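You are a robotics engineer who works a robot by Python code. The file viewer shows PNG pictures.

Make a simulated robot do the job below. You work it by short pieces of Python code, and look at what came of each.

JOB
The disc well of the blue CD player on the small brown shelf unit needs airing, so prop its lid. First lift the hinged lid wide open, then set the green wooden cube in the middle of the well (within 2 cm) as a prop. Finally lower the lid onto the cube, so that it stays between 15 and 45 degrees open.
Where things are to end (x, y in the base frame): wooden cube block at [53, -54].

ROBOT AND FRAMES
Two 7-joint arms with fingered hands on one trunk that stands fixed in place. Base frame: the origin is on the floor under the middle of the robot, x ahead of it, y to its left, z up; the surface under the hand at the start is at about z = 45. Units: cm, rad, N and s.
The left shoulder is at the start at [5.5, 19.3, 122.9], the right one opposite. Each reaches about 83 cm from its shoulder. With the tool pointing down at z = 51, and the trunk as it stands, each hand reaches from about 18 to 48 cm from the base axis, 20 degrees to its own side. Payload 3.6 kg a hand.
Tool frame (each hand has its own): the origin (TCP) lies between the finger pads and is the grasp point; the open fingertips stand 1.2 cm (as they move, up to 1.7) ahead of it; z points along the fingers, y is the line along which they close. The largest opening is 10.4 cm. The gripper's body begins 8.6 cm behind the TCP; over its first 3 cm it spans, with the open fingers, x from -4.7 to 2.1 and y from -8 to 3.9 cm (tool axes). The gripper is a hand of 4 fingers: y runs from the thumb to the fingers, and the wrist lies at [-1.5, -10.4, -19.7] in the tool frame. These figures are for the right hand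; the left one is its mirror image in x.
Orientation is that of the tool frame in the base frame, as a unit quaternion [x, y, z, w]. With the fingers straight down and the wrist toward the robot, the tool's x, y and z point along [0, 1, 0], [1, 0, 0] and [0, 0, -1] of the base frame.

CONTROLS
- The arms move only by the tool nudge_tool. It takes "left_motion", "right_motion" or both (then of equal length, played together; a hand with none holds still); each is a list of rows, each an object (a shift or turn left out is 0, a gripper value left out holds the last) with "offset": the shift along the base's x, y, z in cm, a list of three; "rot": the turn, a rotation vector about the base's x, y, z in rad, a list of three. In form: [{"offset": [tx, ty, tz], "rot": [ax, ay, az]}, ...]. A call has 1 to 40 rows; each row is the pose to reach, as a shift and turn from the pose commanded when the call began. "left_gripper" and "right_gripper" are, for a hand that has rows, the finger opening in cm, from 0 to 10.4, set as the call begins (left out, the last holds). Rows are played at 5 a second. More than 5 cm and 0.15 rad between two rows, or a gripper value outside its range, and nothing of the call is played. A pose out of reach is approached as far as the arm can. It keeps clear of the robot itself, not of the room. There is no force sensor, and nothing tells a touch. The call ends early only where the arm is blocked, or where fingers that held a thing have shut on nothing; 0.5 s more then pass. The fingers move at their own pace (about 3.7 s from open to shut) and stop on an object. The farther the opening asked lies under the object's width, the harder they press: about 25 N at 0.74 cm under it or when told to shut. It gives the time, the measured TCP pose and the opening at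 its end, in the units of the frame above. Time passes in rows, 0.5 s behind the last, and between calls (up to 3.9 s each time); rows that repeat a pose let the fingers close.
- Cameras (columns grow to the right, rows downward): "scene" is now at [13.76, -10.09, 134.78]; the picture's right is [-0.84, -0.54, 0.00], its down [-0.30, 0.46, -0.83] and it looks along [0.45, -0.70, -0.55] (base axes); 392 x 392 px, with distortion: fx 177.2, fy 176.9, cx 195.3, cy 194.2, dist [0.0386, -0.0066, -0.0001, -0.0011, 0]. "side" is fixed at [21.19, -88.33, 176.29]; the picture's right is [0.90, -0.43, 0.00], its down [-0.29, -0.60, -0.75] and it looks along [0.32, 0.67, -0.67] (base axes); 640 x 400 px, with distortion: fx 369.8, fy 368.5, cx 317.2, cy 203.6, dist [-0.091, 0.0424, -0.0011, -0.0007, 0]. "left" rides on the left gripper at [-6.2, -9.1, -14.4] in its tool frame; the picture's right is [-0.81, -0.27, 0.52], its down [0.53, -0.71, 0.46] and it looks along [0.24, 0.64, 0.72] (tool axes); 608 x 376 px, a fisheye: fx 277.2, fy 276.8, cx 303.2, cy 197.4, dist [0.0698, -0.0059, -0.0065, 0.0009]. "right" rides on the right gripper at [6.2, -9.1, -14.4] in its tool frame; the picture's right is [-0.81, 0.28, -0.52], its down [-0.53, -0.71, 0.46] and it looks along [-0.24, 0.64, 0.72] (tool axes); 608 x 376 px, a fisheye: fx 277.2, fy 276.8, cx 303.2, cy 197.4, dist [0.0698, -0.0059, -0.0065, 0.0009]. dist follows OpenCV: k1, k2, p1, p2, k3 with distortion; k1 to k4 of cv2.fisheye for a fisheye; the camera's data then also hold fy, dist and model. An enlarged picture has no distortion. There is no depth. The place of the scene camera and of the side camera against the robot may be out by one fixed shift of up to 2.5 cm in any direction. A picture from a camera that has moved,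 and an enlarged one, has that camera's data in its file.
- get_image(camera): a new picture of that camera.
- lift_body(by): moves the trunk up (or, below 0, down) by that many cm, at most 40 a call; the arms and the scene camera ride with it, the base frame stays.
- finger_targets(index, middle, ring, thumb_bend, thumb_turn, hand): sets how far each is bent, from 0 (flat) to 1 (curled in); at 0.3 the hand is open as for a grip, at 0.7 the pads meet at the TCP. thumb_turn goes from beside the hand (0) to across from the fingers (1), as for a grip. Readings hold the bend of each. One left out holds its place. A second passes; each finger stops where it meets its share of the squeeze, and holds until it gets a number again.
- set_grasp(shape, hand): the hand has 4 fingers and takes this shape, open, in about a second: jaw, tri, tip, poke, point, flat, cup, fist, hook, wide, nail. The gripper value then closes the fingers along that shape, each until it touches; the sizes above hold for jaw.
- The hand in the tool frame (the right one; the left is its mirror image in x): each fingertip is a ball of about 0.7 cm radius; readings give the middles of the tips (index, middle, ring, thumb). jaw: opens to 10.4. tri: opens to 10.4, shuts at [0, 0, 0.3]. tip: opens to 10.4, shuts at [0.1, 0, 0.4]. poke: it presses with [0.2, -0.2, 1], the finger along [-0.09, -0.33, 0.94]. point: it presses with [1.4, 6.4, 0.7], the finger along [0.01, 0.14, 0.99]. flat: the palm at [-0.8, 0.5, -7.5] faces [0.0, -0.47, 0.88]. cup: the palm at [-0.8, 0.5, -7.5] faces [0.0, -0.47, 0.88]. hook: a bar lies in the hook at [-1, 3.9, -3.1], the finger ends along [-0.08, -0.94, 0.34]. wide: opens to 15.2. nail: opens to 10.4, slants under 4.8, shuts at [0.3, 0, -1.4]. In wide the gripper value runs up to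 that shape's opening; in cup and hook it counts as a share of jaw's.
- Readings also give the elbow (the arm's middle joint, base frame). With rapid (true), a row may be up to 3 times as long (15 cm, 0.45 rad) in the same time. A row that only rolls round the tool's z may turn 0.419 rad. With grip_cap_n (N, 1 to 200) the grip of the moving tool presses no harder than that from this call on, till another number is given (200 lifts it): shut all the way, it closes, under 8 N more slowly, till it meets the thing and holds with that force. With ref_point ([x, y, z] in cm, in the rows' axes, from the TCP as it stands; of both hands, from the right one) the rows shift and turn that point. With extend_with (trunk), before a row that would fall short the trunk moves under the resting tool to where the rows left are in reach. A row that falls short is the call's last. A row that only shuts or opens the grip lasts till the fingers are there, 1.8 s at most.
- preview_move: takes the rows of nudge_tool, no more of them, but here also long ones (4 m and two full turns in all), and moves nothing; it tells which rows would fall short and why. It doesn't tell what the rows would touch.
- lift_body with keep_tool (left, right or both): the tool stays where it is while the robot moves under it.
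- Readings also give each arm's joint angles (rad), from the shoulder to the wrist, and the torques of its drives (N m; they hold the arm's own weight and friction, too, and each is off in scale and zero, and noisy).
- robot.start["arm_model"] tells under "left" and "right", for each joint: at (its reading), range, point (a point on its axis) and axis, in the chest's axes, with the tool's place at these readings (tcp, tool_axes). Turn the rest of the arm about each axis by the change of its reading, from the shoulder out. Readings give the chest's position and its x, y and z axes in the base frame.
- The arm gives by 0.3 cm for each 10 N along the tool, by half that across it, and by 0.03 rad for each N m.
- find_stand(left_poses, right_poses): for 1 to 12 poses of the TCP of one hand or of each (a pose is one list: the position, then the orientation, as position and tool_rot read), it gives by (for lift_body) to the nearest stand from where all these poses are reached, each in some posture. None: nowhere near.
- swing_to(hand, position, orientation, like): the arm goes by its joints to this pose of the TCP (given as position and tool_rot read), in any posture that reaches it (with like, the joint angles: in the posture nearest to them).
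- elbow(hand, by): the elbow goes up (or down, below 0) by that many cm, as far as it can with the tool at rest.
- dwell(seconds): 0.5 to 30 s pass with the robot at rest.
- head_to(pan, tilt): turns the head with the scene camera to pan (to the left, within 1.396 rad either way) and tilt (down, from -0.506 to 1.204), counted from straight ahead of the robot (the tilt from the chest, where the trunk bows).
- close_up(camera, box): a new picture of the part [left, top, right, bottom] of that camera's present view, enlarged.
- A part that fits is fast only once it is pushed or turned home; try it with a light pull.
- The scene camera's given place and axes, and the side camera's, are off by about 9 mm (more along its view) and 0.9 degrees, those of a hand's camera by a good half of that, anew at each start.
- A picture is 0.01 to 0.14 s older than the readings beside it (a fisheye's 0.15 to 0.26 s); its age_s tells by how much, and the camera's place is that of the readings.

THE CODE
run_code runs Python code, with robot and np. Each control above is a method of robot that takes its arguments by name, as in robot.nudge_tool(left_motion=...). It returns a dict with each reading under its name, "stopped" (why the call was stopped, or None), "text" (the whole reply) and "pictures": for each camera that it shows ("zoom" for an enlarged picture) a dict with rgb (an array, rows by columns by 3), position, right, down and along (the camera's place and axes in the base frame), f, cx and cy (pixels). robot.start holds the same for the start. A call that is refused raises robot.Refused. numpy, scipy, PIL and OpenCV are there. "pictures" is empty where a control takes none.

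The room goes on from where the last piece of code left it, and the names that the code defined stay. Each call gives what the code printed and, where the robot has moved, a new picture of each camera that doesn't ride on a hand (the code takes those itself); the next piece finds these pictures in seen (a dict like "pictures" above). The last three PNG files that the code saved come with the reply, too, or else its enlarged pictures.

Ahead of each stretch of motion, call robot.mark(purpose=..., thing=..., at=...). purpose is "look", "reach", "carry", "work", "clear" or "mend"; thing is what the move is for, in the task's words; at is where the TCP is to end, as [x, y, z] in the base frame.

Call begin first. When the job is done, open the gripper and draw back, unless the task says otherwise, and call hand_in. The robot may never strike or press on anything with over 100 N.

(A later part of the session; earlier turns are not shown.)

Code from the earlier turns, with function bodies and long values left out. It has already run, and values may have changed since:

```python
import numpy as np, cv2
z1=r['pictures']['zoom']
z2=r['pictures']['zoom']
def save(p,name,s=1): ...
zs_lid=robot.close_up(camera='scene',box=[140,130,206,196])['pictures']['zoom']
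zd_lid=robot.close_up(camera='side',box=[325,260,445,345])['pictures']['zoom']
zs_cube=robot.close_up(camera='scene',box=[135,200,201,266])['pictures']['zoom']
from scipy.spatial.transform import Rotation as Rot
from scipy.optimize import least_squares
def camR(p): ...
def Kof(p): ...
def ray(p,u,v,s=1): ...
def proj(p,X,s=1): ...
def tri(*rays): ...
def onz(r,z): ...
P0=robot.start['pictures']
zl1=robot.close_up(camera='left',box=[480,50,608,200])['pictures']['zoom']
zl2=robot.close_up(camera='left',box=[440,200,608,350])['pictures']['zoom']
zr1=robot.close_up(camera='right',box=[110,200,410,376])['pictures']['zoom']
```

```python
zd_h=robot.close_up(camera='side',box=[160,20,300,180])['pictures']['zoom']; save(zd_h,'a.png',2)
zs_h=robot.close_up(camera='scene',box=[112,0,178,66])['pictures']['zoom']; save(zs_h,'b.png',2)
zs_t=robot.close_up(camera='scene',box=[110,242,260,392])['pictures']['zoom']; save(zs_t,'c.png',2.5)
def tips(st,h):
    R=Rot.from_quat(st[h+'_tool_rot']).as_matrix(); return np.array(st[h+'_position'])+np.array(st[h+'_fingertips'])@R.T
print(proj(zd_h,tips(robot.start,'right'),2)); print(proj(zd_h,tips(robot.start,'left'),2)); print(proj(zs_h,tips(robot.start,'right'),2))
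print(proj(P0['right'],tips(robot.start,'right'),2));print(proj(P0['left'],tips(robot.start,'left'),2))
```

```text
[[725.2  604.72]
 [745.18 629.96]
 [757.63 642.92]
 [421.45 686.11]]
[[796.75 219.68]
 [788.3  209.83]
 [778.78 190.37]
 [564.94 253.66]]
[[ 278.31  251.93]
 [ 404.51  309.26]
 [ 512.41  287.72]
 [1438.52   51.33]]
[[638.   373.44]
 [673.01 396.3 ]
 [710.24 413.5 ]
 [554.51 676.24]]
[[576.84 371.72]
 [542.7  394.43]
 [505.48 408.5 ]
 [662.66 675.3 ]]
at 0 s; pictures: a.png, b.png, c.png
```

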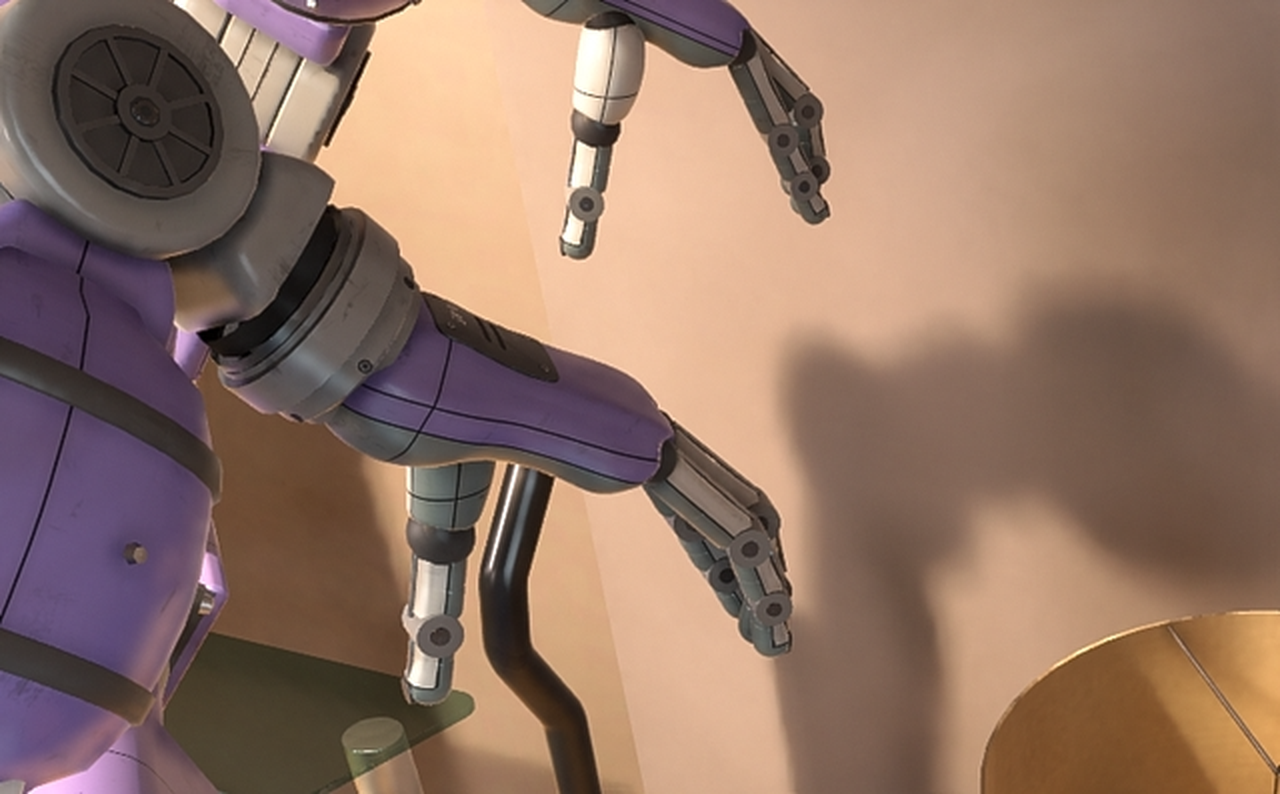

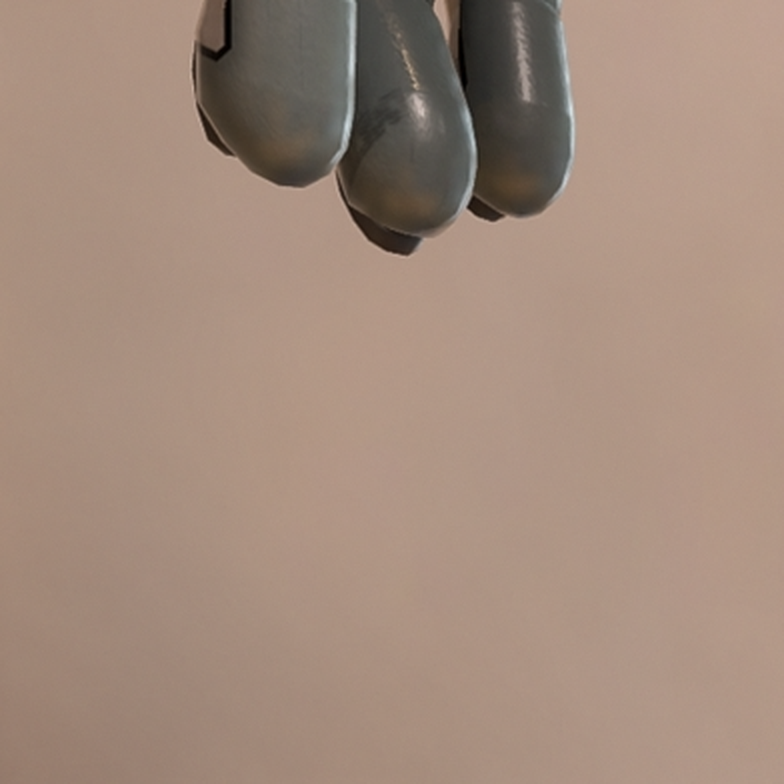

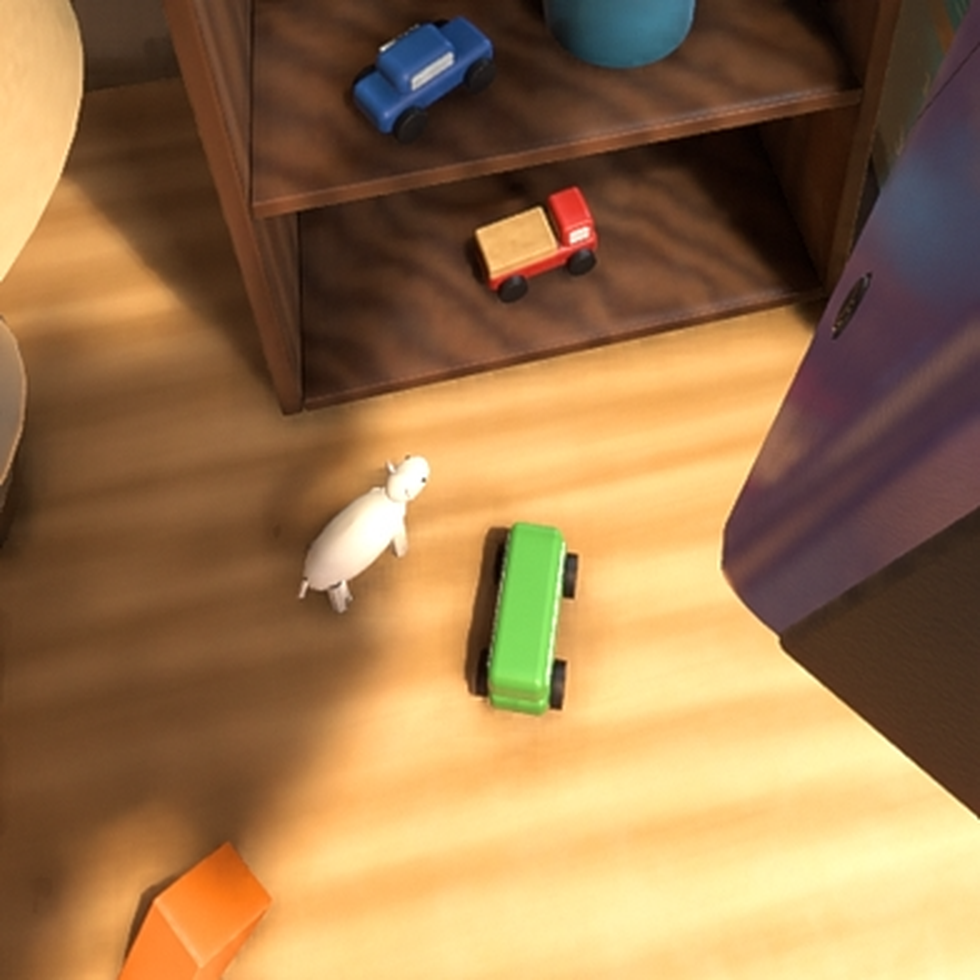

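```python
OBS=[]  # (cam,pic,u,v,s,name,sigma_px(in shown px))
KNOWN={}
def add(cam,pic,s,d,sig=3):
    for n,(u,v) in d.items(): OBS.append((cam,pic,u,v,s,n,sig))
tr=tips(robot.start,'right'); tl=tips(robot.start,'left')
for i in range(4): KNOWN['tr%d'%i]=tr[i]; KNOWN['tl%d'%i]=tl[i]
add('scene',zs_h,2,{'tr0':(285,115),'tr1':(410,172),'tr2':(516,158)},12)
add('side',zd_h,2,{'tr2':(772,638),'tr3':(428,686),'tl0':(815,210),'tl3':(577,245)},5)
add('right',zr1,2,{'tr0':(855,197),'tr1':(915,232),'tr2':(978,260),'tr3':(690,805)},10)
add('left',P0['left'],2,{'tl0':(585,375),'tl1':(549,398),'tl3':(672,680)},6)
add('scene',zs_lid,2.5,{'lidFL':(388,634),'lidFR':(884,472),'lidBR':(566,310),'lidBL':(107,433),'btn1':(750,858),'btn2':(860,815)},5)
add('side',zd_lid,2,{'lidFL':(303,196),'lidFR':(394,703),'lidBR':(1026,650),'shTFL':(217,85),'btn1':(92,503),'btn2':(108,618),'shTBL':(1226,368)},4)
add('left',zl1,2,{'lidFL':(822,1060),'lidFR':(1191,970),'lidBR':(968,842),'btn1':(978,1147),'btn2':(1062,1132),'shTBL':(552,968),'lampTop':(211,1124)},3)
add('right',zr1,2,{'lidFL':(841,414),'lidBL':(940,294),'shTFL':(625,327),'shBFL':(476,490),'shMFL':(539,440),'bus':(352,678),'shMFR':(676,887),'boxTFR':(945,993),'boxTFL':(908,778),'boxTBL':(1127,712),'boxTBR':(1175,881),'boxBFR':(843,963),'sheepH':(428,580),'carW1':(599,529),'carW2':(644,569)},3)
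add('scene',zs_cube,2.5,{'shTFL':(-18,330)},15)
add('scene',zs_cube,2.5,{'carW1':(568,855),'carW2':(725,742)},6)
add('scene',zs_t,2.5,{'shBFL':(284,414),'shMFL':(253,205),'shMFR':(860,90),'bus':(528,603),'sheepH':(409,477)},3)
add('left',zl2,2,{'shBFL':(466,139),'shMFL':(497,96),'shMFR':(1146,203),'bus':(601,290),'sheepH':(540,206)},3)
add('scene',z1,1,{'boxTFR':(355,181),'boxTFL':(277,182),'boxTBL':(262,123),'boxTBR':(325,123),'boxBFR':(343,247),'shTFL':(16,294)},1.5)
add('side',z2,1,{'bus':(95,324),'boxTFL':(147,315)},2)
add('side',P0['side'],1,{'lampTop':(362,175)},1.5)
add('right',P0['right'],2,{'lampTop':(454,216)},3)
add('scene',P0['scene'],2.5,{'lampTop':(14,499)},4)
CAMS=['scene','side','left','right']
CAL={c:np.zeros(6) for c in CAMS}; SH=np.zeros(3)
def corr(cam,p,cal=None,sh=None):
    cal=CAL[cam] if cal is None else cal; sh=SH if sh is None else sh
    q=dict(p); R=camR(p); q['position']=np.array(p['position'])+R@cal[:3]+(sh if cam in('scene','side') else 0)
    R2=R@Rot.from_rotvec(cal[3:]).as_matrix(); q['right'],q['down'],q['along']=R2.T
    return q
PTS={}
def bundle(extra=None,verbose=True):
    global SH
    names=sorted({o[5] for o in OBS if o[5] not in KNOWN and sum(x[5]==o[5] for x in OBS)>1})
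    obs=[o for o in OBS if o[5] in names or o[5] in KNOWN]
    X0=[tri(*[ray(o[1],o[2],o[3],o[4]) for o in obs if o[5]==n])[0] for n in names]
    x0=np.r_[np.zeros(27),np.ravel(X0)]
    def f(x):
        pts={n:x[27+3*i:30+3*i] for i,n in enumerate(names)}; pts.update(KNOWN)
        res=[]
        for cam,p,u,v,s,n,sig in obs:
            i=CAMS.index(cam); q=corr(cam,p,x[6*i:6*i+6],x[24:27])
            res+=list((proj(q,pts[n],s)[0]-[u,v])/sig)
        for i,c in enumerate(CAMS):
            k=1 if i<2 else 0.55
            res+=list(x[6*i:6*i+3]/(np.array([.5,.5,.8])*k))+list(x[6*i+3:6*i+6]/(0.01*k))
        res+=list(x[24:27]/1.3)
        if extra: res+=list(extra(pts))
        return np.array(res)
    s=least_squares(f,x0,loss='soft_l1',x_scale='jac')
    x=s.x
    for i,c in enumerate(CAMS): CAL[c]=x[6*i:6*i+6]
    SH=x[24:27]
    cov=np.linalg.inv(s.jac.T@s.jac)
    for i,n in enumerate(names):
        PTS[n]=x[27+3*i:30+3*i]
        if verbose: print(n,PTS[n],np.sqrt(np.diag(cov))[27+3*i:30+3*i])
    for c in CAMS: print(c,CAL[c][:3],np.degrees(CAL[c][3:]))
    print('SH',SH,'cost',s.cost)
    r=f(x)
    for i,o in enumerate(obs):
        if np.hypot(*r[2*i:2*i+2])>1.8: print('res',o[0],o[5],r[2*i:2*i+2]*o[6])
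def extra(p):
    return [(p['lidFL'][2]-p['lidFR'][2])/.1,(p['lidFL'][2]-p['lidBR'][2])/.1,(p['lidFL'][2]-p['lidBL'][2])/.1,(p['shMFL'][2]-p['shMFR'][2])/.15,(p['shTFL'][2]-p['shTBL'][2])/.2,(p['shTFL'][0]-p['shBFL'][0])/.2,(p['shTFL'][1]-p['shBFL'][1])/.2,(p['shBFL'][2]-45)/.6]
bundle(extra)
```

```text
boxBFR [ 23.36 -62.21  95.72] [0.29 0.63 0.65]
boxTBL [ 41.71 -74.79 104.96] [0.46 0.87 0.6 ]
boxTBR [ 33.17 -79.37 105.16] [0.37 0.93 0.6 ]
boxTFL [ 31.8  -57.67 105.38] [0.23 0.3  0.28]
boxTFR [ 23.43 -62.01 105.85] [0.26 0.56 0.49]
btn1 [ 41.45 -48.63 103.93] [0.22 0.25 0.24]
btn2 [ 40.45 -51.49 103.89] [0.22 0.26 0.24]
bus [ 31.71 -31.81  49.3 ] [0.38 0.35 0.91]
carW1 [ 47.47 -42.95  70.88] [0.58 0.55 1.09]
carW2 [ 46.11 -48.49  70.78] [0.57 0.63 1.1 ]
lampTop [ 70.23 -14.26 109.45] [0.49 0.26 0.44]
lidBL [ 61.62 -50.53 108.57] [0.4  0.33 0.23]
lidBR [ 57.06 -62.99 108.56] [0.29 0.31 0.21]
lidFL [ 48.56 -45.77 108.57] [0.22 0.23 0.21]
lidFR [ 44.01 -58.21 108.58] [0.23 0.28 0.21]
shBFL [ 53.61 -32.93  45.17] [0.35 0.3  0.57]
shMFL [ 52.78 -34.14  69.49] [0.5  0.38 0.83]
shMFR [ 25.03 -61.87  69.49] [0.33 0.62 0.83]
shTBL [ 74.49 -53.7   95.34] [0.44 0.31 0.35]
shTFL [ 53.51 -32.9   95.36] [0.29 0.24 0.33]
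sheepH [ 42.08 -33.31  49.44] [0.49 0.48 1.43]
scene [0.32 0.25 0.13] [-0.35 -0.63  0.63]
side [ 0.19 -0.33  0.35] [-0.07 -0.48 -0.29]
left [-0.3  -0.1  -0.19] [ 0.22  0.24 -0.08]
right [ 0.38 -0.27  1.41] [-0.3  -0.06  0.27]
SH [ 0.03  0.74 -0.74] cost 20.384536695616056
res right tr3 [  6.07 -35.03]
res scene shTFL [-34.36   7.09]
res left shMFL [ 1.24 -6.47]
at 0 s; pictures: none, as the robot has not moved
```

```python
OBS=[o for o in OBS if not (o[0]=='right' and o[5]=='tr3') and not (o[0]=='scene' and o[5]=='shTFL' and o[2]<0)]
bundle(extra,False)
def cr(cam,p,u,v,s=1): return ray(corr(cam,p),u,v,s)
for n in ['lidFL','lidFR','lidBL','lidBR','shMFL','shMFR','shTFL','shTBL','carW1']: print(n,PTS[n])
zb=PTS['shMFL'][2]
cb=[onz(cr('scene',zs_cube,u,v,2.5),zb) for u,v in [(374,441),(489,440),(503,373)]]
print('cube base',cb,np.linalg.norm(cb[1]-cb[0]),np.linalg.norm(cb[2]-cb[1]))
for h in (3,3.5,4): print(h,[onz(cr('scene',zs_cube,u,v,2.5),zb+h) for u,v in [(358,352),(477,350)]])
U=np.array([.7071,-.7071,0]); V=np.array([-.7071,-.7071,0])
def sh(X): d=np.array(X)-PTS['shMFL']; return np.array([d@U,d@V,X[2]])
print([sh(c) for c in cb]); print('carW',sh(PTS['carW1']),sh(PTS['carW2']))
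print('tub base',[sh(onz(cr('scene',z1,u,v),zb)) for u,v in [(180,340),(208,361),(238,340)]])
for h in (11,12,13,14): print('tub top',h,[sh(onz(cr('scene',z1,u,v),zb+h)) for u,v in [(171,283),(210,306),(249,283)]])
print('handle L base',tri(cr('scene',z1,45,163),cr('side',z2,327,97),cr('left',zl1,640,1022,2)))
print('handle R base',tri(cr('scene',z1,182,122),cr('side',z2,383,302),cr('left',zl1,1135,873,2)))
print('handle top L',tri(cr('scene',z1,43,54),cr('side',z2,345,32),cr('left',zl1,745,868,2)))
print('lamp',tri(cr('left',P0['left'],947,240,2),cr('scene',P0['scene'],225,436,2.5),cr('right',P0['right'],576,316,2)),tri(cr('left',P0['left'],655,400,2),cr('right',P0['right'],335,137,2)))
zc2=robot.close_up(camera='scene',box=[150,210,180,240])['pictures']['zoom']; save(zc2,'a.png',2)
zall=robot.close_up(camera='side',box=[230,130,480,400])['pictures']['zoom']; save(zall,'b.png',2)
```

```text
scene [0.3  0.34 0.  ] [-0.31 -0.53  0.68]
side [ 0.24 -0.29  0.21] [-0.06 -0.49 -0.17]
left [-0.31 -0.09 -0.21] [ 0.2   0.27 -0.  ]
right [ 0.23 -0.11  0.85] [-0.11  0.01  0.19]
SH [-0.03  0.79 -0.79] cost 14.016637189224795
res left shMFL [ 0.88 -6.54]
lidFL [ 48.49 -45.79 108.47]
lidFR [ 43.92 -58.24 108.48]
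lidBL [ 61.65 -50.62 108.46]
lidBR [ 56.98 -63.05 108.46]
shMFL [ 52.73 -34.12  69.29]
shMFR [ 24.87 -61.93  69.28]
shTFL [ 53.49 -32.82  95.17]
shTBL [ 74.43 -53.75  95.16]
carW1 [ 47.36 -42.91  70.77]
cube base [array([ 64.08, -53.06,  69.29]), array([ 60.8 , -55.18,  69.29]), array([ 62.51, -57.93,  69.29])] 3.902783923652986 3.2332678509563375
3 [array([ 65.01, -53.84,  72.29]), array([ 61.68, -56.05,  72.29])]
3.5 [array([ 64.59, -53.47,  72.79]), array([ 61.28, -55.67,  72.79])]
4 [array([ 64.17, -53.11,  73.29]), array([ 60.89, -55.29,  73.29])]
[array([21.42,  5.36, 69.29]), array([20.61,  9.18, 69.29]), array([23.75,  9.92, 69.29])]
carW [ 2.43 10.01 70.77] [ 5.44 14.91 70.6 ]
tub base [array([10.95, 20.54, 69.29]), array([ 5.35, 24.28, 69.29]), array([ 8.67, 30.66, 69.29])]
tub top 11 [array([14.05, 19.82, 80.29]), array([ 7.22, 24.93, 80.29]), array([11.08, 32.8 , 80.29])]
tub top 12 [array([12.94, 19.64, 81.29]), array([ 6.23, 24.65, 81.29]), array([10.02, 32.38, 81.29])]
tub top 13 [array([11.83, 19.46, 82.29]), array([ 5.25, 24.38, 82.29]), array([ 8.97, 31.96, 82.29])]
tub top 14 [array([10.71, 19.28, 83.29]), array([ 4.26, 24.1 , 83.29]), array([ 7.91, 31.54, 83.29])]
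handle L base (array([ 58.38, -44.7 , 106.25]), [0.13, 0.07, 0.12])
handle R base (array([ 50.73, -65.74, 106.24]), [0.16, 0.16, 0.02])
handle top L (array([ 57.41, -46.6 , 119.26]), [0.58, 0.32, 0.51])
lamp (array([ 68.38, -32.71, 108.5 ]), [0.14, 0.3, 0.35]) (array([ 71.43,   4.25, 108.95]), [0.17, 0.17])
at 0 s; pictures: a.png, b.png
```

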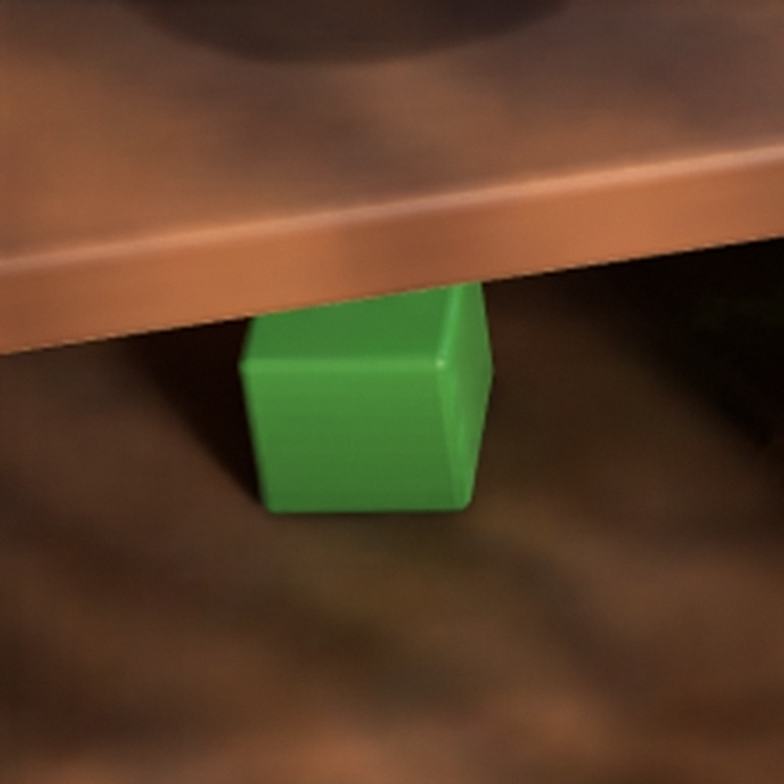

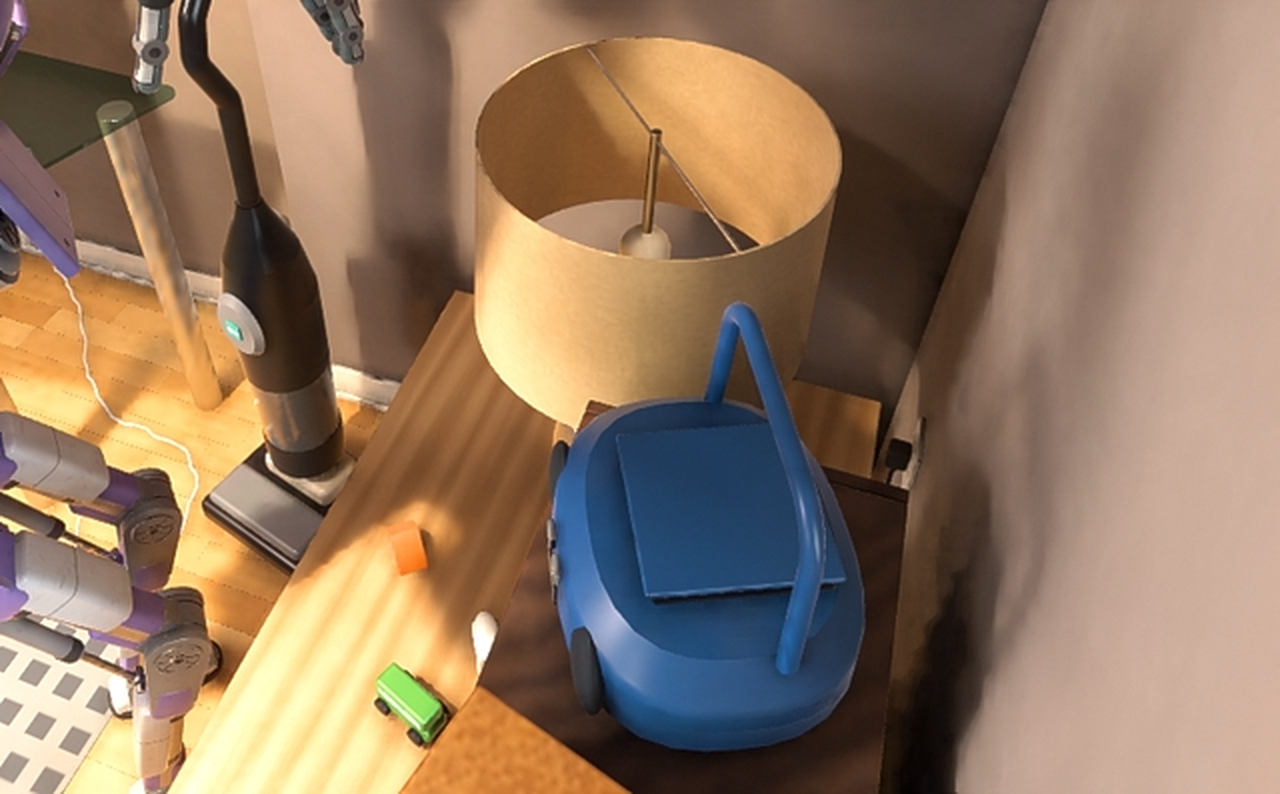

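```python
LC=np.mean([PTS[n] for n in ['lidFL','lidFR','lidBL','lidBR']],0)
A=(PTS['lidBL']+PTS['lidBR']-PTS['lidFL']-PTS['lidFR']); A[2]=0; print('len',np.linalg.norm(A)/2); A/=np.linalg.norm(A); B=np.cross([0,0,1],A)
print(LC,A,np.degrees(np.arctan2(A[1],A[0])))
def pl(X): d=np.array(X)-LC; return np.array([d@A,d@B,X[2]])
def unpl(a,b,z): return np.r_[(LC+a*A+b*B)[:2],z]
for n in ['lidFL','lidFR','lidBL','lidBR','btn1','btn2','boxTFL','boxTBL']: print(n,pl(PTS[n]))
# top bar: line parallel to B
def tri2(*rays):
    rr=[]
    for o,d in rays:
        o2=pl(o); d2=np.array([d@A,0,d[2]]); o2[1]=0; rr.append((o2,d2/np.linalg.norm(d2)))
    return tri(*rr)
def ona(r,a): o,d=r; return pl(o+d*(a-pl(o)[0])/(d@A))
def onb(r,b): o,d=r; return pl(o+d*(b-pl(o)[1])/(d@B))
print('bar',tri2(cr('scene',z1,75,43),cr('scene',z1,140,33),cr('side',z2,362,70),cr('side',z2,392,158),cr('left',zl1,870,806,2),cr('left',zl1,1150,700,2)))
print([ona(cr('scene',z1,u,v),1.95) for u,v in [(45,163),(36,80),(43,55),(60,46),(140,33),(165,33),(175,50),(182,122)]])
zh=robot.close_up(camera='scene',box=[130,112,205,187])['pictures']['zoom']; save(zh,'a.png',2.5)
zf=robot.close_up(camera='side',box=[335,315,395,350])['pictures']['zoom']; save(zf,'b.png',2)
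zk=robot.close_up(camera='side',box=[385,310,445,345])['pictures']['zoom']; save(zk,'c.png',2)
print('well base', [pl(onz(cr('scene',zs_lid,u,v,2.5),106.4)) for u,v in [(390,688),(862,532),(131,500)]],[pl(onz(cr('side',zd_lid,u,v,2),106.4)) for u,v in [(418,728),(1003,680)]])
```

```text
len 13.970498600366986
[ 52.76 -54.42 108.47] [ 0.94 -0.34  0.  ] -20.1715284406042
lidFL [ -6.99   6.63 108.47]
lidFR [ -6.98  -6.63 108.48]
lidBL [  7.04   6.64 108.46]
lidBR [  6.93  -6.64 108.46]
btn1 [-12.7    1.5  103.83]
btn2 [-12.66  -1.53 103.79]
boxTFL [-18.7  -10.38 105.33]
boxTBL [ -3.19 -23.36 104.71]
bar (array([  1.62,   0.  , 120.33]), [0.11, 0.03, 0.0, 0.09, 0.11, 0.04])
[array([  1.95,  11.05, 106.39]), array([  1.95,  10.14, 117.01]), array([  1.95,   8.76, 119.66]), array([  1.95,   6.52, 120.32]), array([  1.95,  -4.61, 120.22]), array([  1.95,  -8.54, 119.67]), array([  1.95, -10.12, 117.2 ]), array([  1.95, -11.11, 106.37])]
well base [array([ -5.52,   5.97, 106.4 ]), array([ -5.6 ,  -7.01, 106.4 ]), array([  7.38,   6.2 , 106.4 ])] [array([ -6.27,  -6.21, 106.4 ]), array([  6.95,  -6.25, 106.4 ])]
at 0 s; pictures: a.png, b.png, c.png
```

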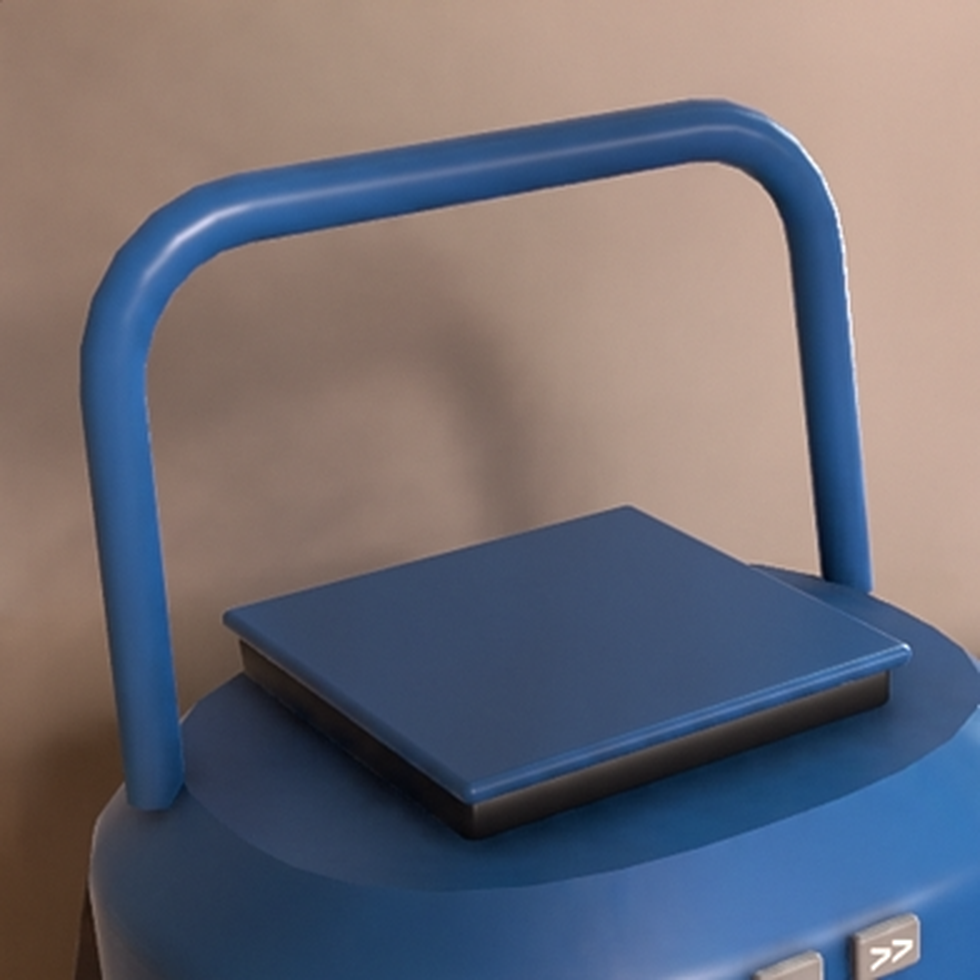

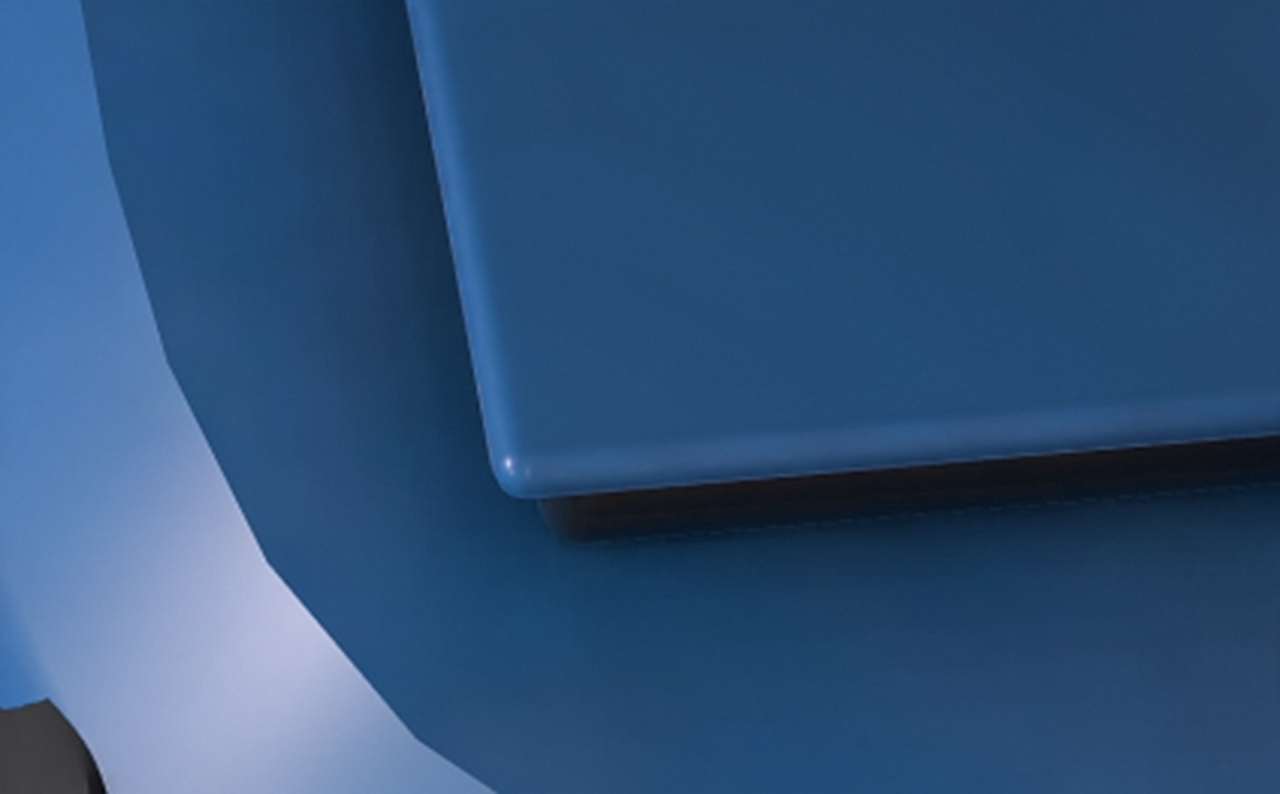

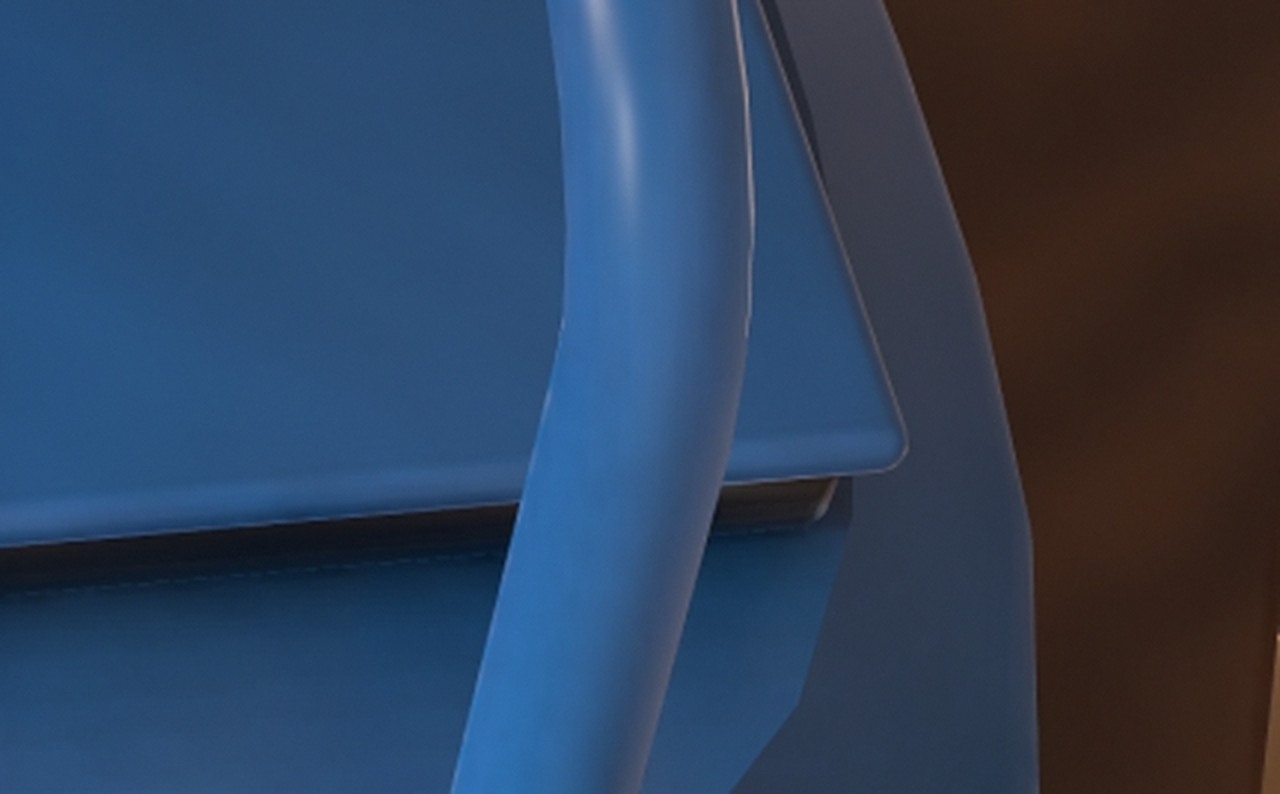

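```python
AM=robot.start['arm_model']
def fk(q,chest,h='right'):
    m=AM[h]; R=np.eye(3); t=np.zeros(3); pts=[]; axs=[]
    for i in range(7):
        p=np.array(m['point'][i]); a=np.array(m['axis'][i]); a=a/np.linalg.norm(a)
        pts.append(R@p+t); axs.append(R@a)
        Ri=cv2.Rodrigues(a*(q[i]-m['at'][i]))[0]
        t=t+R@(p-Ri@p); R=R@Ri
    cp,cR=chest
    return cp+cR@(R@np.array(m['tcp'])+t), cR@R@np.array(m['tool_axes']).T, np.array(pts)@cR.T+cp, np.array(axs)@cR.T
def chest_of(st): return np.array(st['chest position']),np.array(st['chest axes']).T
st=robot.start
p,R,J,AX=fk(st['right_joint angles'],chest_of(st)); print(p,R,J,AX,sep='\n')
print('in tool',(J-p)@R, AX@R)
pL,RL,JL,AXL=fk(st['left_joint angles'],chest_of(st),'left')
za=robot.close_up(camera='side',box=[0,0,320,320])['pictures']['zoom']
im=cv2.resize(za['rgb'],None,fx=2.4,fy=2.4,interpolation=cv2.INTER_CUBIC)
q=corr('side',za)
for i,X in enumerate(J):
    uv=proj(q,X,2.4)[0]; d=(X-q['position'])@q['along']
    cv2.circle(im,tuple(int(x) for x in uv),4,(255,255,0),-1); cv2.circle(im,tuple(int(x) for x in uv),int(5*q['f']*2.4/d),(255,255,0),1); cv2.putText(im,str(i+1),tuple(int(x)+5 for x in uv),0,0.8,(0,255,0),2)
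save(im,'a.png')
print('well FR base',pl(tri(cr('scene',zs_lid,862,532,2.5),cr('side',zd_lid,418,728,2))[0]))
print('well FL base',ona(cr('scene',zs_lid,390,688,2.5),-6.4), 'lid FL bottom',ona(cr('scene',zs_lid,390,646,2.5),-7.0),'top',ona(cr('scene',zs_lid,390,625,2.5),-6.9))
```

```text
[ 28.99 -30.53 139.92]
[[ 0.  1.  0.]
 [ 1.  0. -0.]
 [-0.  0. -1.]]
[[  5.48 -12.51 122.92]
 [  5.48 -19.31 122.92]
 [  4.32 -27.57 127.17]
 [  3.13 -45.87 139.39]
 [  8.09 -42.95 147.15]
 [ 18.51 -32.03 159.63]
 [ 21.83 -32.02 155.24]]
[[ 0.   -1.    0.  ]
 [-0.96 -0.   -0.26]
 [-0.12 -0.88  0.45]
 [-0.85  0.33  0.42]
 [ 0.53  0.56  0.64]
 [-0.45  0.82 -0.34]
 [ 0.6  -0.   -0.8 ]]
in tool [[ 18.03 -23.54  16.95]
 [ 11.23 -23.53  16.95]
 [  2.97 -24.69  12.7 ]
 [-15.34 -25.86   0.49]
 [-12.42 -20.89  -7.27]
 [ -1.5  -10.44 -19.73]
 [ -1.49  -7.13 -15.34]] [[-1.    0.    0.  ]
 [-0.   -0.97  0.26]
 [-0.88 -0.12 -0.45]
 [ 0.33 -0.85 -0.42]
 [ 0.56  0.53 -0.64]
 [ 0.82 -0.45  0.34]
 [ 0.    0.6   0.8 ]]
well FR base [ -6.35  -6.44 106.84]
well FL base [ -6.4    6.39 106.91] lid FL bottom [ -7.     6.57 108.22] top [ -6.9    6.46 108.64]
at 0 s; pictures: a.png
```

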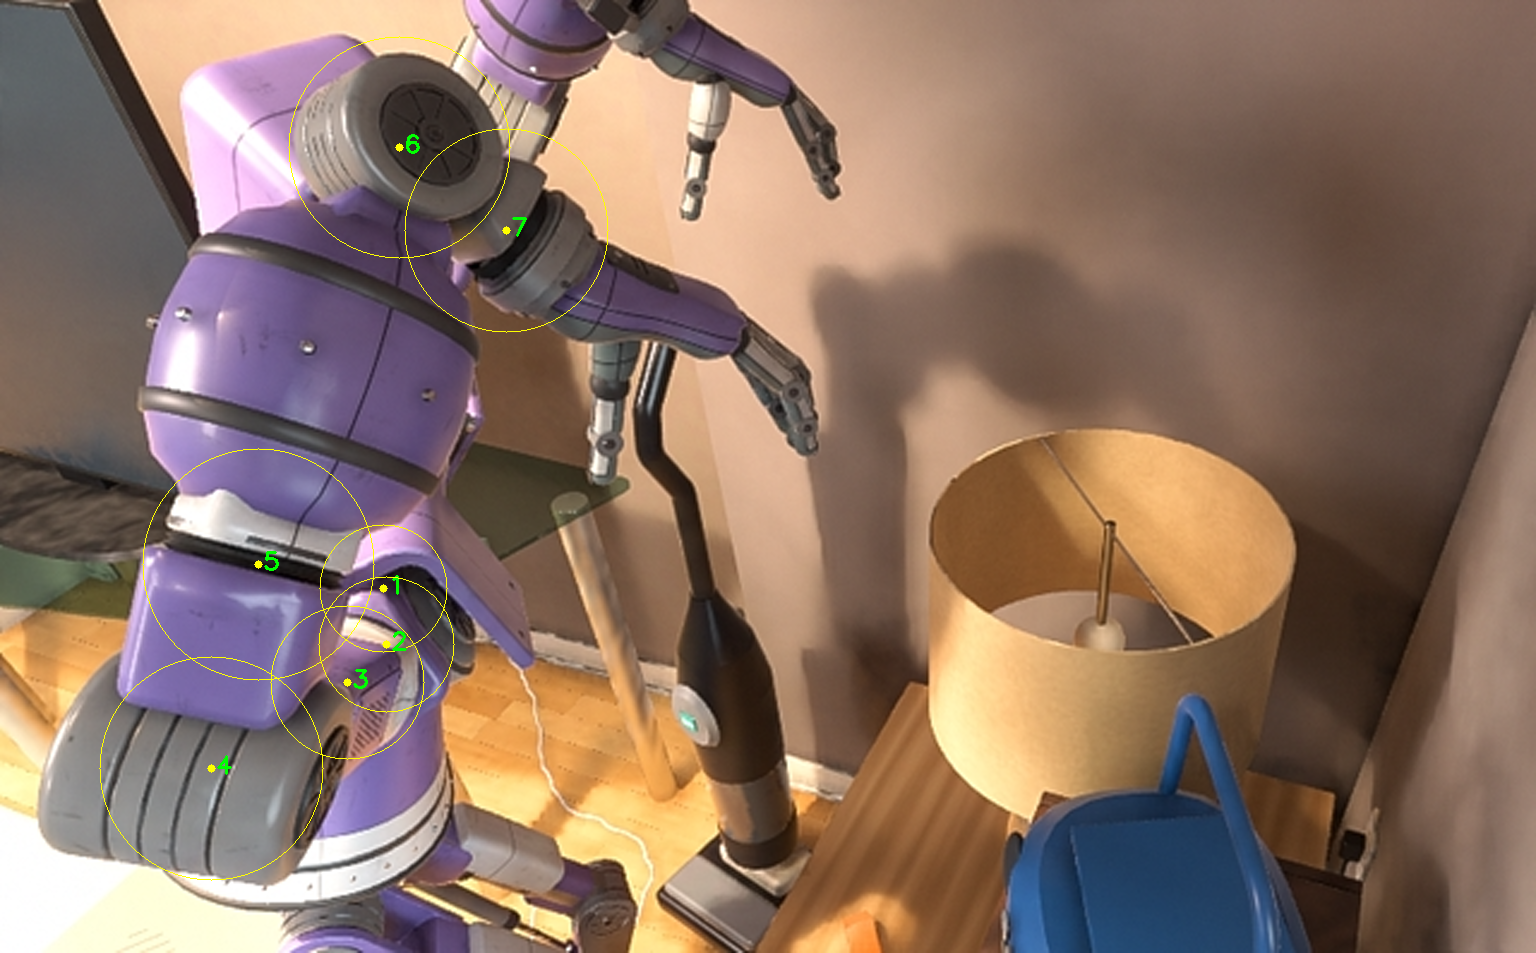

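```python
print('table edge',[onz(cr('right',zr1,u,v,2),45) for u,v in [(5,460),(50,830),(100,1200)]],[sh(onz(cr('right',zr1,u,v,2),45)) for u,v in [(5,460),(100,1200)]])
print('diaper box',[sh(onz(cr('right',zr1,u,v,2),45)) for u,v in [(432,1012),(434,1135)]], tri(cr('right',zr1,1078,936,2),cr('scene',z1,358,181)))
zv=robot.close_up(camera='left',box=[250,300,450,376])['pictures']['zoom']; save(zv,'a.png',1.5)
CUBE=np.array([63.5,-55.8,71.3])
def hd(deg): a=np.radians(deg); return np.array([np.cos(a),np.sin(a),0])
Z=np.array([0,0,1.])
def frame(y,z):
    z=z/np.linalg.norm(z); y=y-z*(y@z); y=y/np.linalg.norm(y); return np.array([np.cross(y,z),y,z]).T
def quat(R): return list(Rot.from_matrix(R).as_quat())
def rv(ax,deg): return Rot.from_rotvec(np.array(ax,float)/np.linalg.norm(ax)*np.radians(deg)).as_matrix()
f=hd(-57); l=np.cross(Z,f)
cands={}
for t in (20,30,40):
    for roll in (0,20,35):
        cands['B t%d r%d'%(t,roll)]=rv(l,-t)@rv(f,roll)@frame(f,-Z)
for ph in (35,45): cands['flip%d'%ph]=frame(l,f*np.cos(np.radians(ph))-Z*np.sin(np.radians(ph)))
for k,R in cands.items():
    r=robot.find_stand(right_poses=[list(CUBE)+quat(R)])
    print(k,'wrist',sh(CUBE+R@[-1.5,-10.4,-19.7]),r['text'])
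```

```text
table edge [array([36.91,  5.81, 45.  ]), array([ 14.08, -16.93,  45.  ]), array([ -4.1 , -35.42,  45.  ])] [array([-39.41, -17.05,  45.  ]), array([-39.26,  41.1 ,  45.  ])]
diaper box [array([-15.85,  43.  ,  45.  ]), array([-17.73,  51.31,  45.  ])] (array([ 28.08, -81.66,  95.22]), [1.5, 1.5])
B t20 r0 wrist [ 6.49  5.75 86.25] by: -30.0
B t20 r20 wrist [ 5.68 12.37 84.66] by: -30.0
B t20 r35 wrist [ 5.68 16.85 82.1 ] by: -30.0
B t30 r0 wrist [ 4.2   5.26 83.16] by: -30.0
B t30 r20 wrist [ 3.64 11.94 81.69] by: -30.0
B t30 r35 wrist [ 4.07 16.51 79.33] by: -30.0
B t40 r0 wrist [ 2.46  4.89 79.71] by: -30.0
B t40 r20 wrist [ 2.15 11.62 78.4 ] by: -30.0
B t40 r35 wrist [ 2.95 16.27 76.32] by: -30.0
flip35 wrist [ 5.85 14.71 83.83] by: -30.0
flip45 wrist [ 8.2  15.21 86.29] by: -30.0
at 0 s; pictures: scene, side, a.png
```

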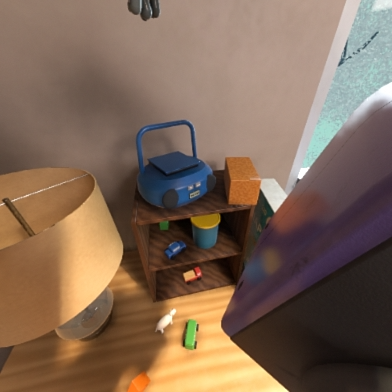

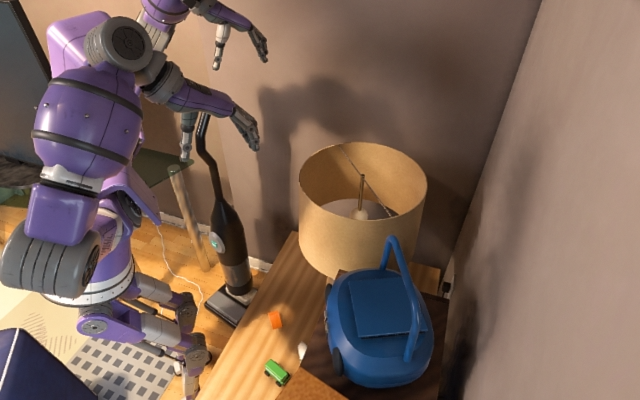

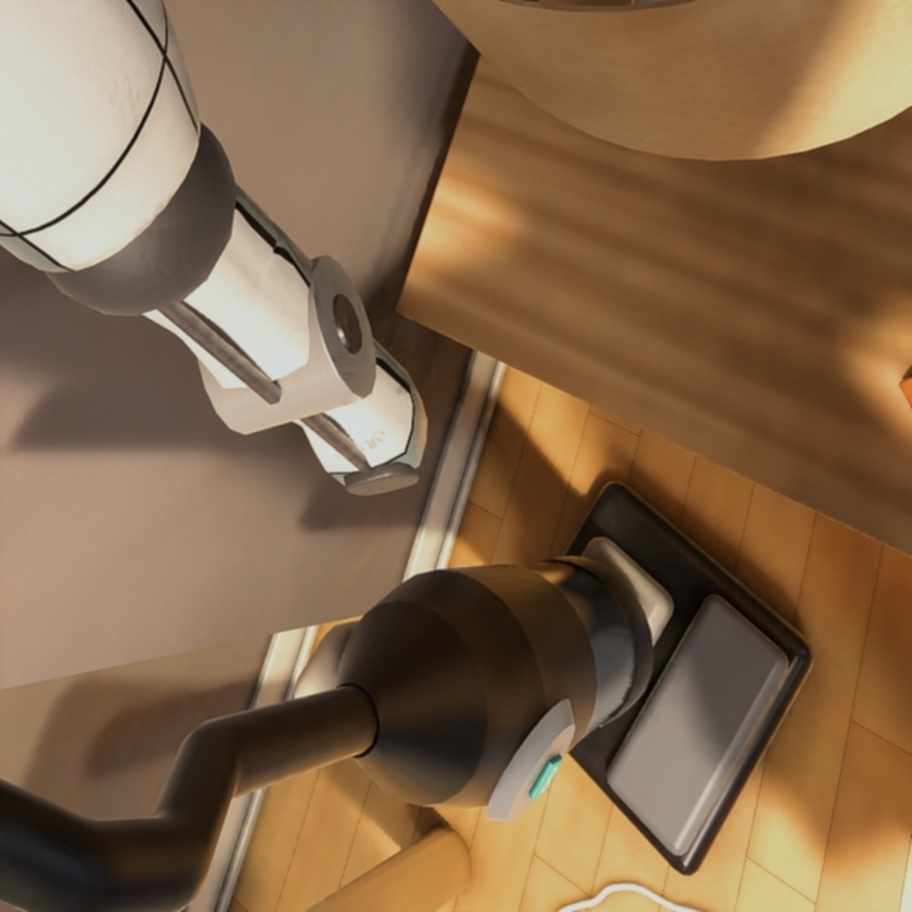

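```python
def pose(st,h='right'): return np.array(st[h+'_position'],float),Rot.from_quat(st[h+'_tool_rot']).as_matrix()
p0,R0=pose(robot.start)
def ontoolx(r,x,p=p0,R=R0):
    o,d=r; o=(o-p)@R; d=d@R; return o+d*(x-o[0])/d[0]
for n,(u,v,x) in {'MCP':(665,455,-4.2),'PIP':(750,550,-4.2),'DIP':(773,608,-3.8),'tip':(772,640,-3),'thIP':(440,636,-0.7),'thMP':(440,538,0),'thbase':(448,470,0),'thtip':(428,686,0),'thend':(428,705,0),'thnail':(404,688,0),'palmlow':(600,490,-4),'back':(620,365,-1),'heel':(380,458,-4)}.items():
    print(n,ontoolx(cr('side',zd_h,u,v,2),x))
print('vac neck',tri(cr('left',zv,362,718,1.5),cr('side',zall,247,205,2)),'bend',tri(cr('left',zv,205,760,1.5),cr('side',zd_h,565,718,2)),tri(cr('left',zv,170,860,1.5),cr('side',zd_h,510,655,2)))
def toolR(heading,pitch,roll=0):
    f=hd(heading); ph=np.radians(pitch)
    return rv(f,roll)@frame(Z*np.cos(ph)+f*np.sin(ph),f*np.cos(ph)-Z*np.sin(ph))
TH=np.array([0,-5.92,0.24])
CMD=[p0.copy(),R0.copy()]
def rows_of(poses): return [{'offset':[float(x) for x in p-CMD[0]],'rot':[float(x) for x in Rot.from_matrix(R@CMD[1].T).as_rotvec()]} for p,R in poses]
R1=toolR(-20.2,22); p1=unpl(-10.5,0,108.8)-R1@TH
r=robot.preview_move(right_motion=rows_of([(p1,R1)])); print({k:v for k,v in r.items() if k!='pictures'})
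zt=robot.close_up(camera='side',box=[170,135,210,175])['pictures']['zoom']; save(zt,'a.png',2)
```

```text
MCP [-4.2   2.9  -8.63]
PIP [-4.2   5.23 -4.58]
DIP [-3.8   5.86 -1.88]
tip [-3.    5.87 -0.07]
thIP [-0.7  -5.16 -1.96]
thMP [ 0.   -4.26 -5.21]
thbase [ 0.   -3.45 -7.55]
thtip [ 0.   -5.98  0.32]
thend [ 0.   -6.17  1.08]
thnail [ 0.   -6.78  0.17]
palmlow [-4.    0.69 -7.8 ]
back [ -1.     2.57 -10.42]
heel [ -4.    -5.56 -10.32]
vac neck (array([33.26, 34.82, 74.06]), [0.27, 0.27]) bend (array([34.14, 36.41, 91.41]), [0.05, 0.05]) (array([30.98, 33.98, 99.87]), [0.05, 0.05])
{'stopped': None, 'text': 'every row is in reach\nright fingertips at the last pose, as now bent (base frame): [[47.3, -51.8, 119.5], [46.8, -53.4, 119.6], [45.9, -54.9, 119.7], [42.9, -50.8, 108.7]]', 'every row is in reach': '', 'right fingertips at the last pose, as now bent (base frame)': [[47.3, -51.8, 119.5], [46.8, -53.4, 119.6], [45.9, -54.9, 119.7], [42.9, -50.8, 108.7]]}
at 0 s; pictures: scene, side, a.png
```

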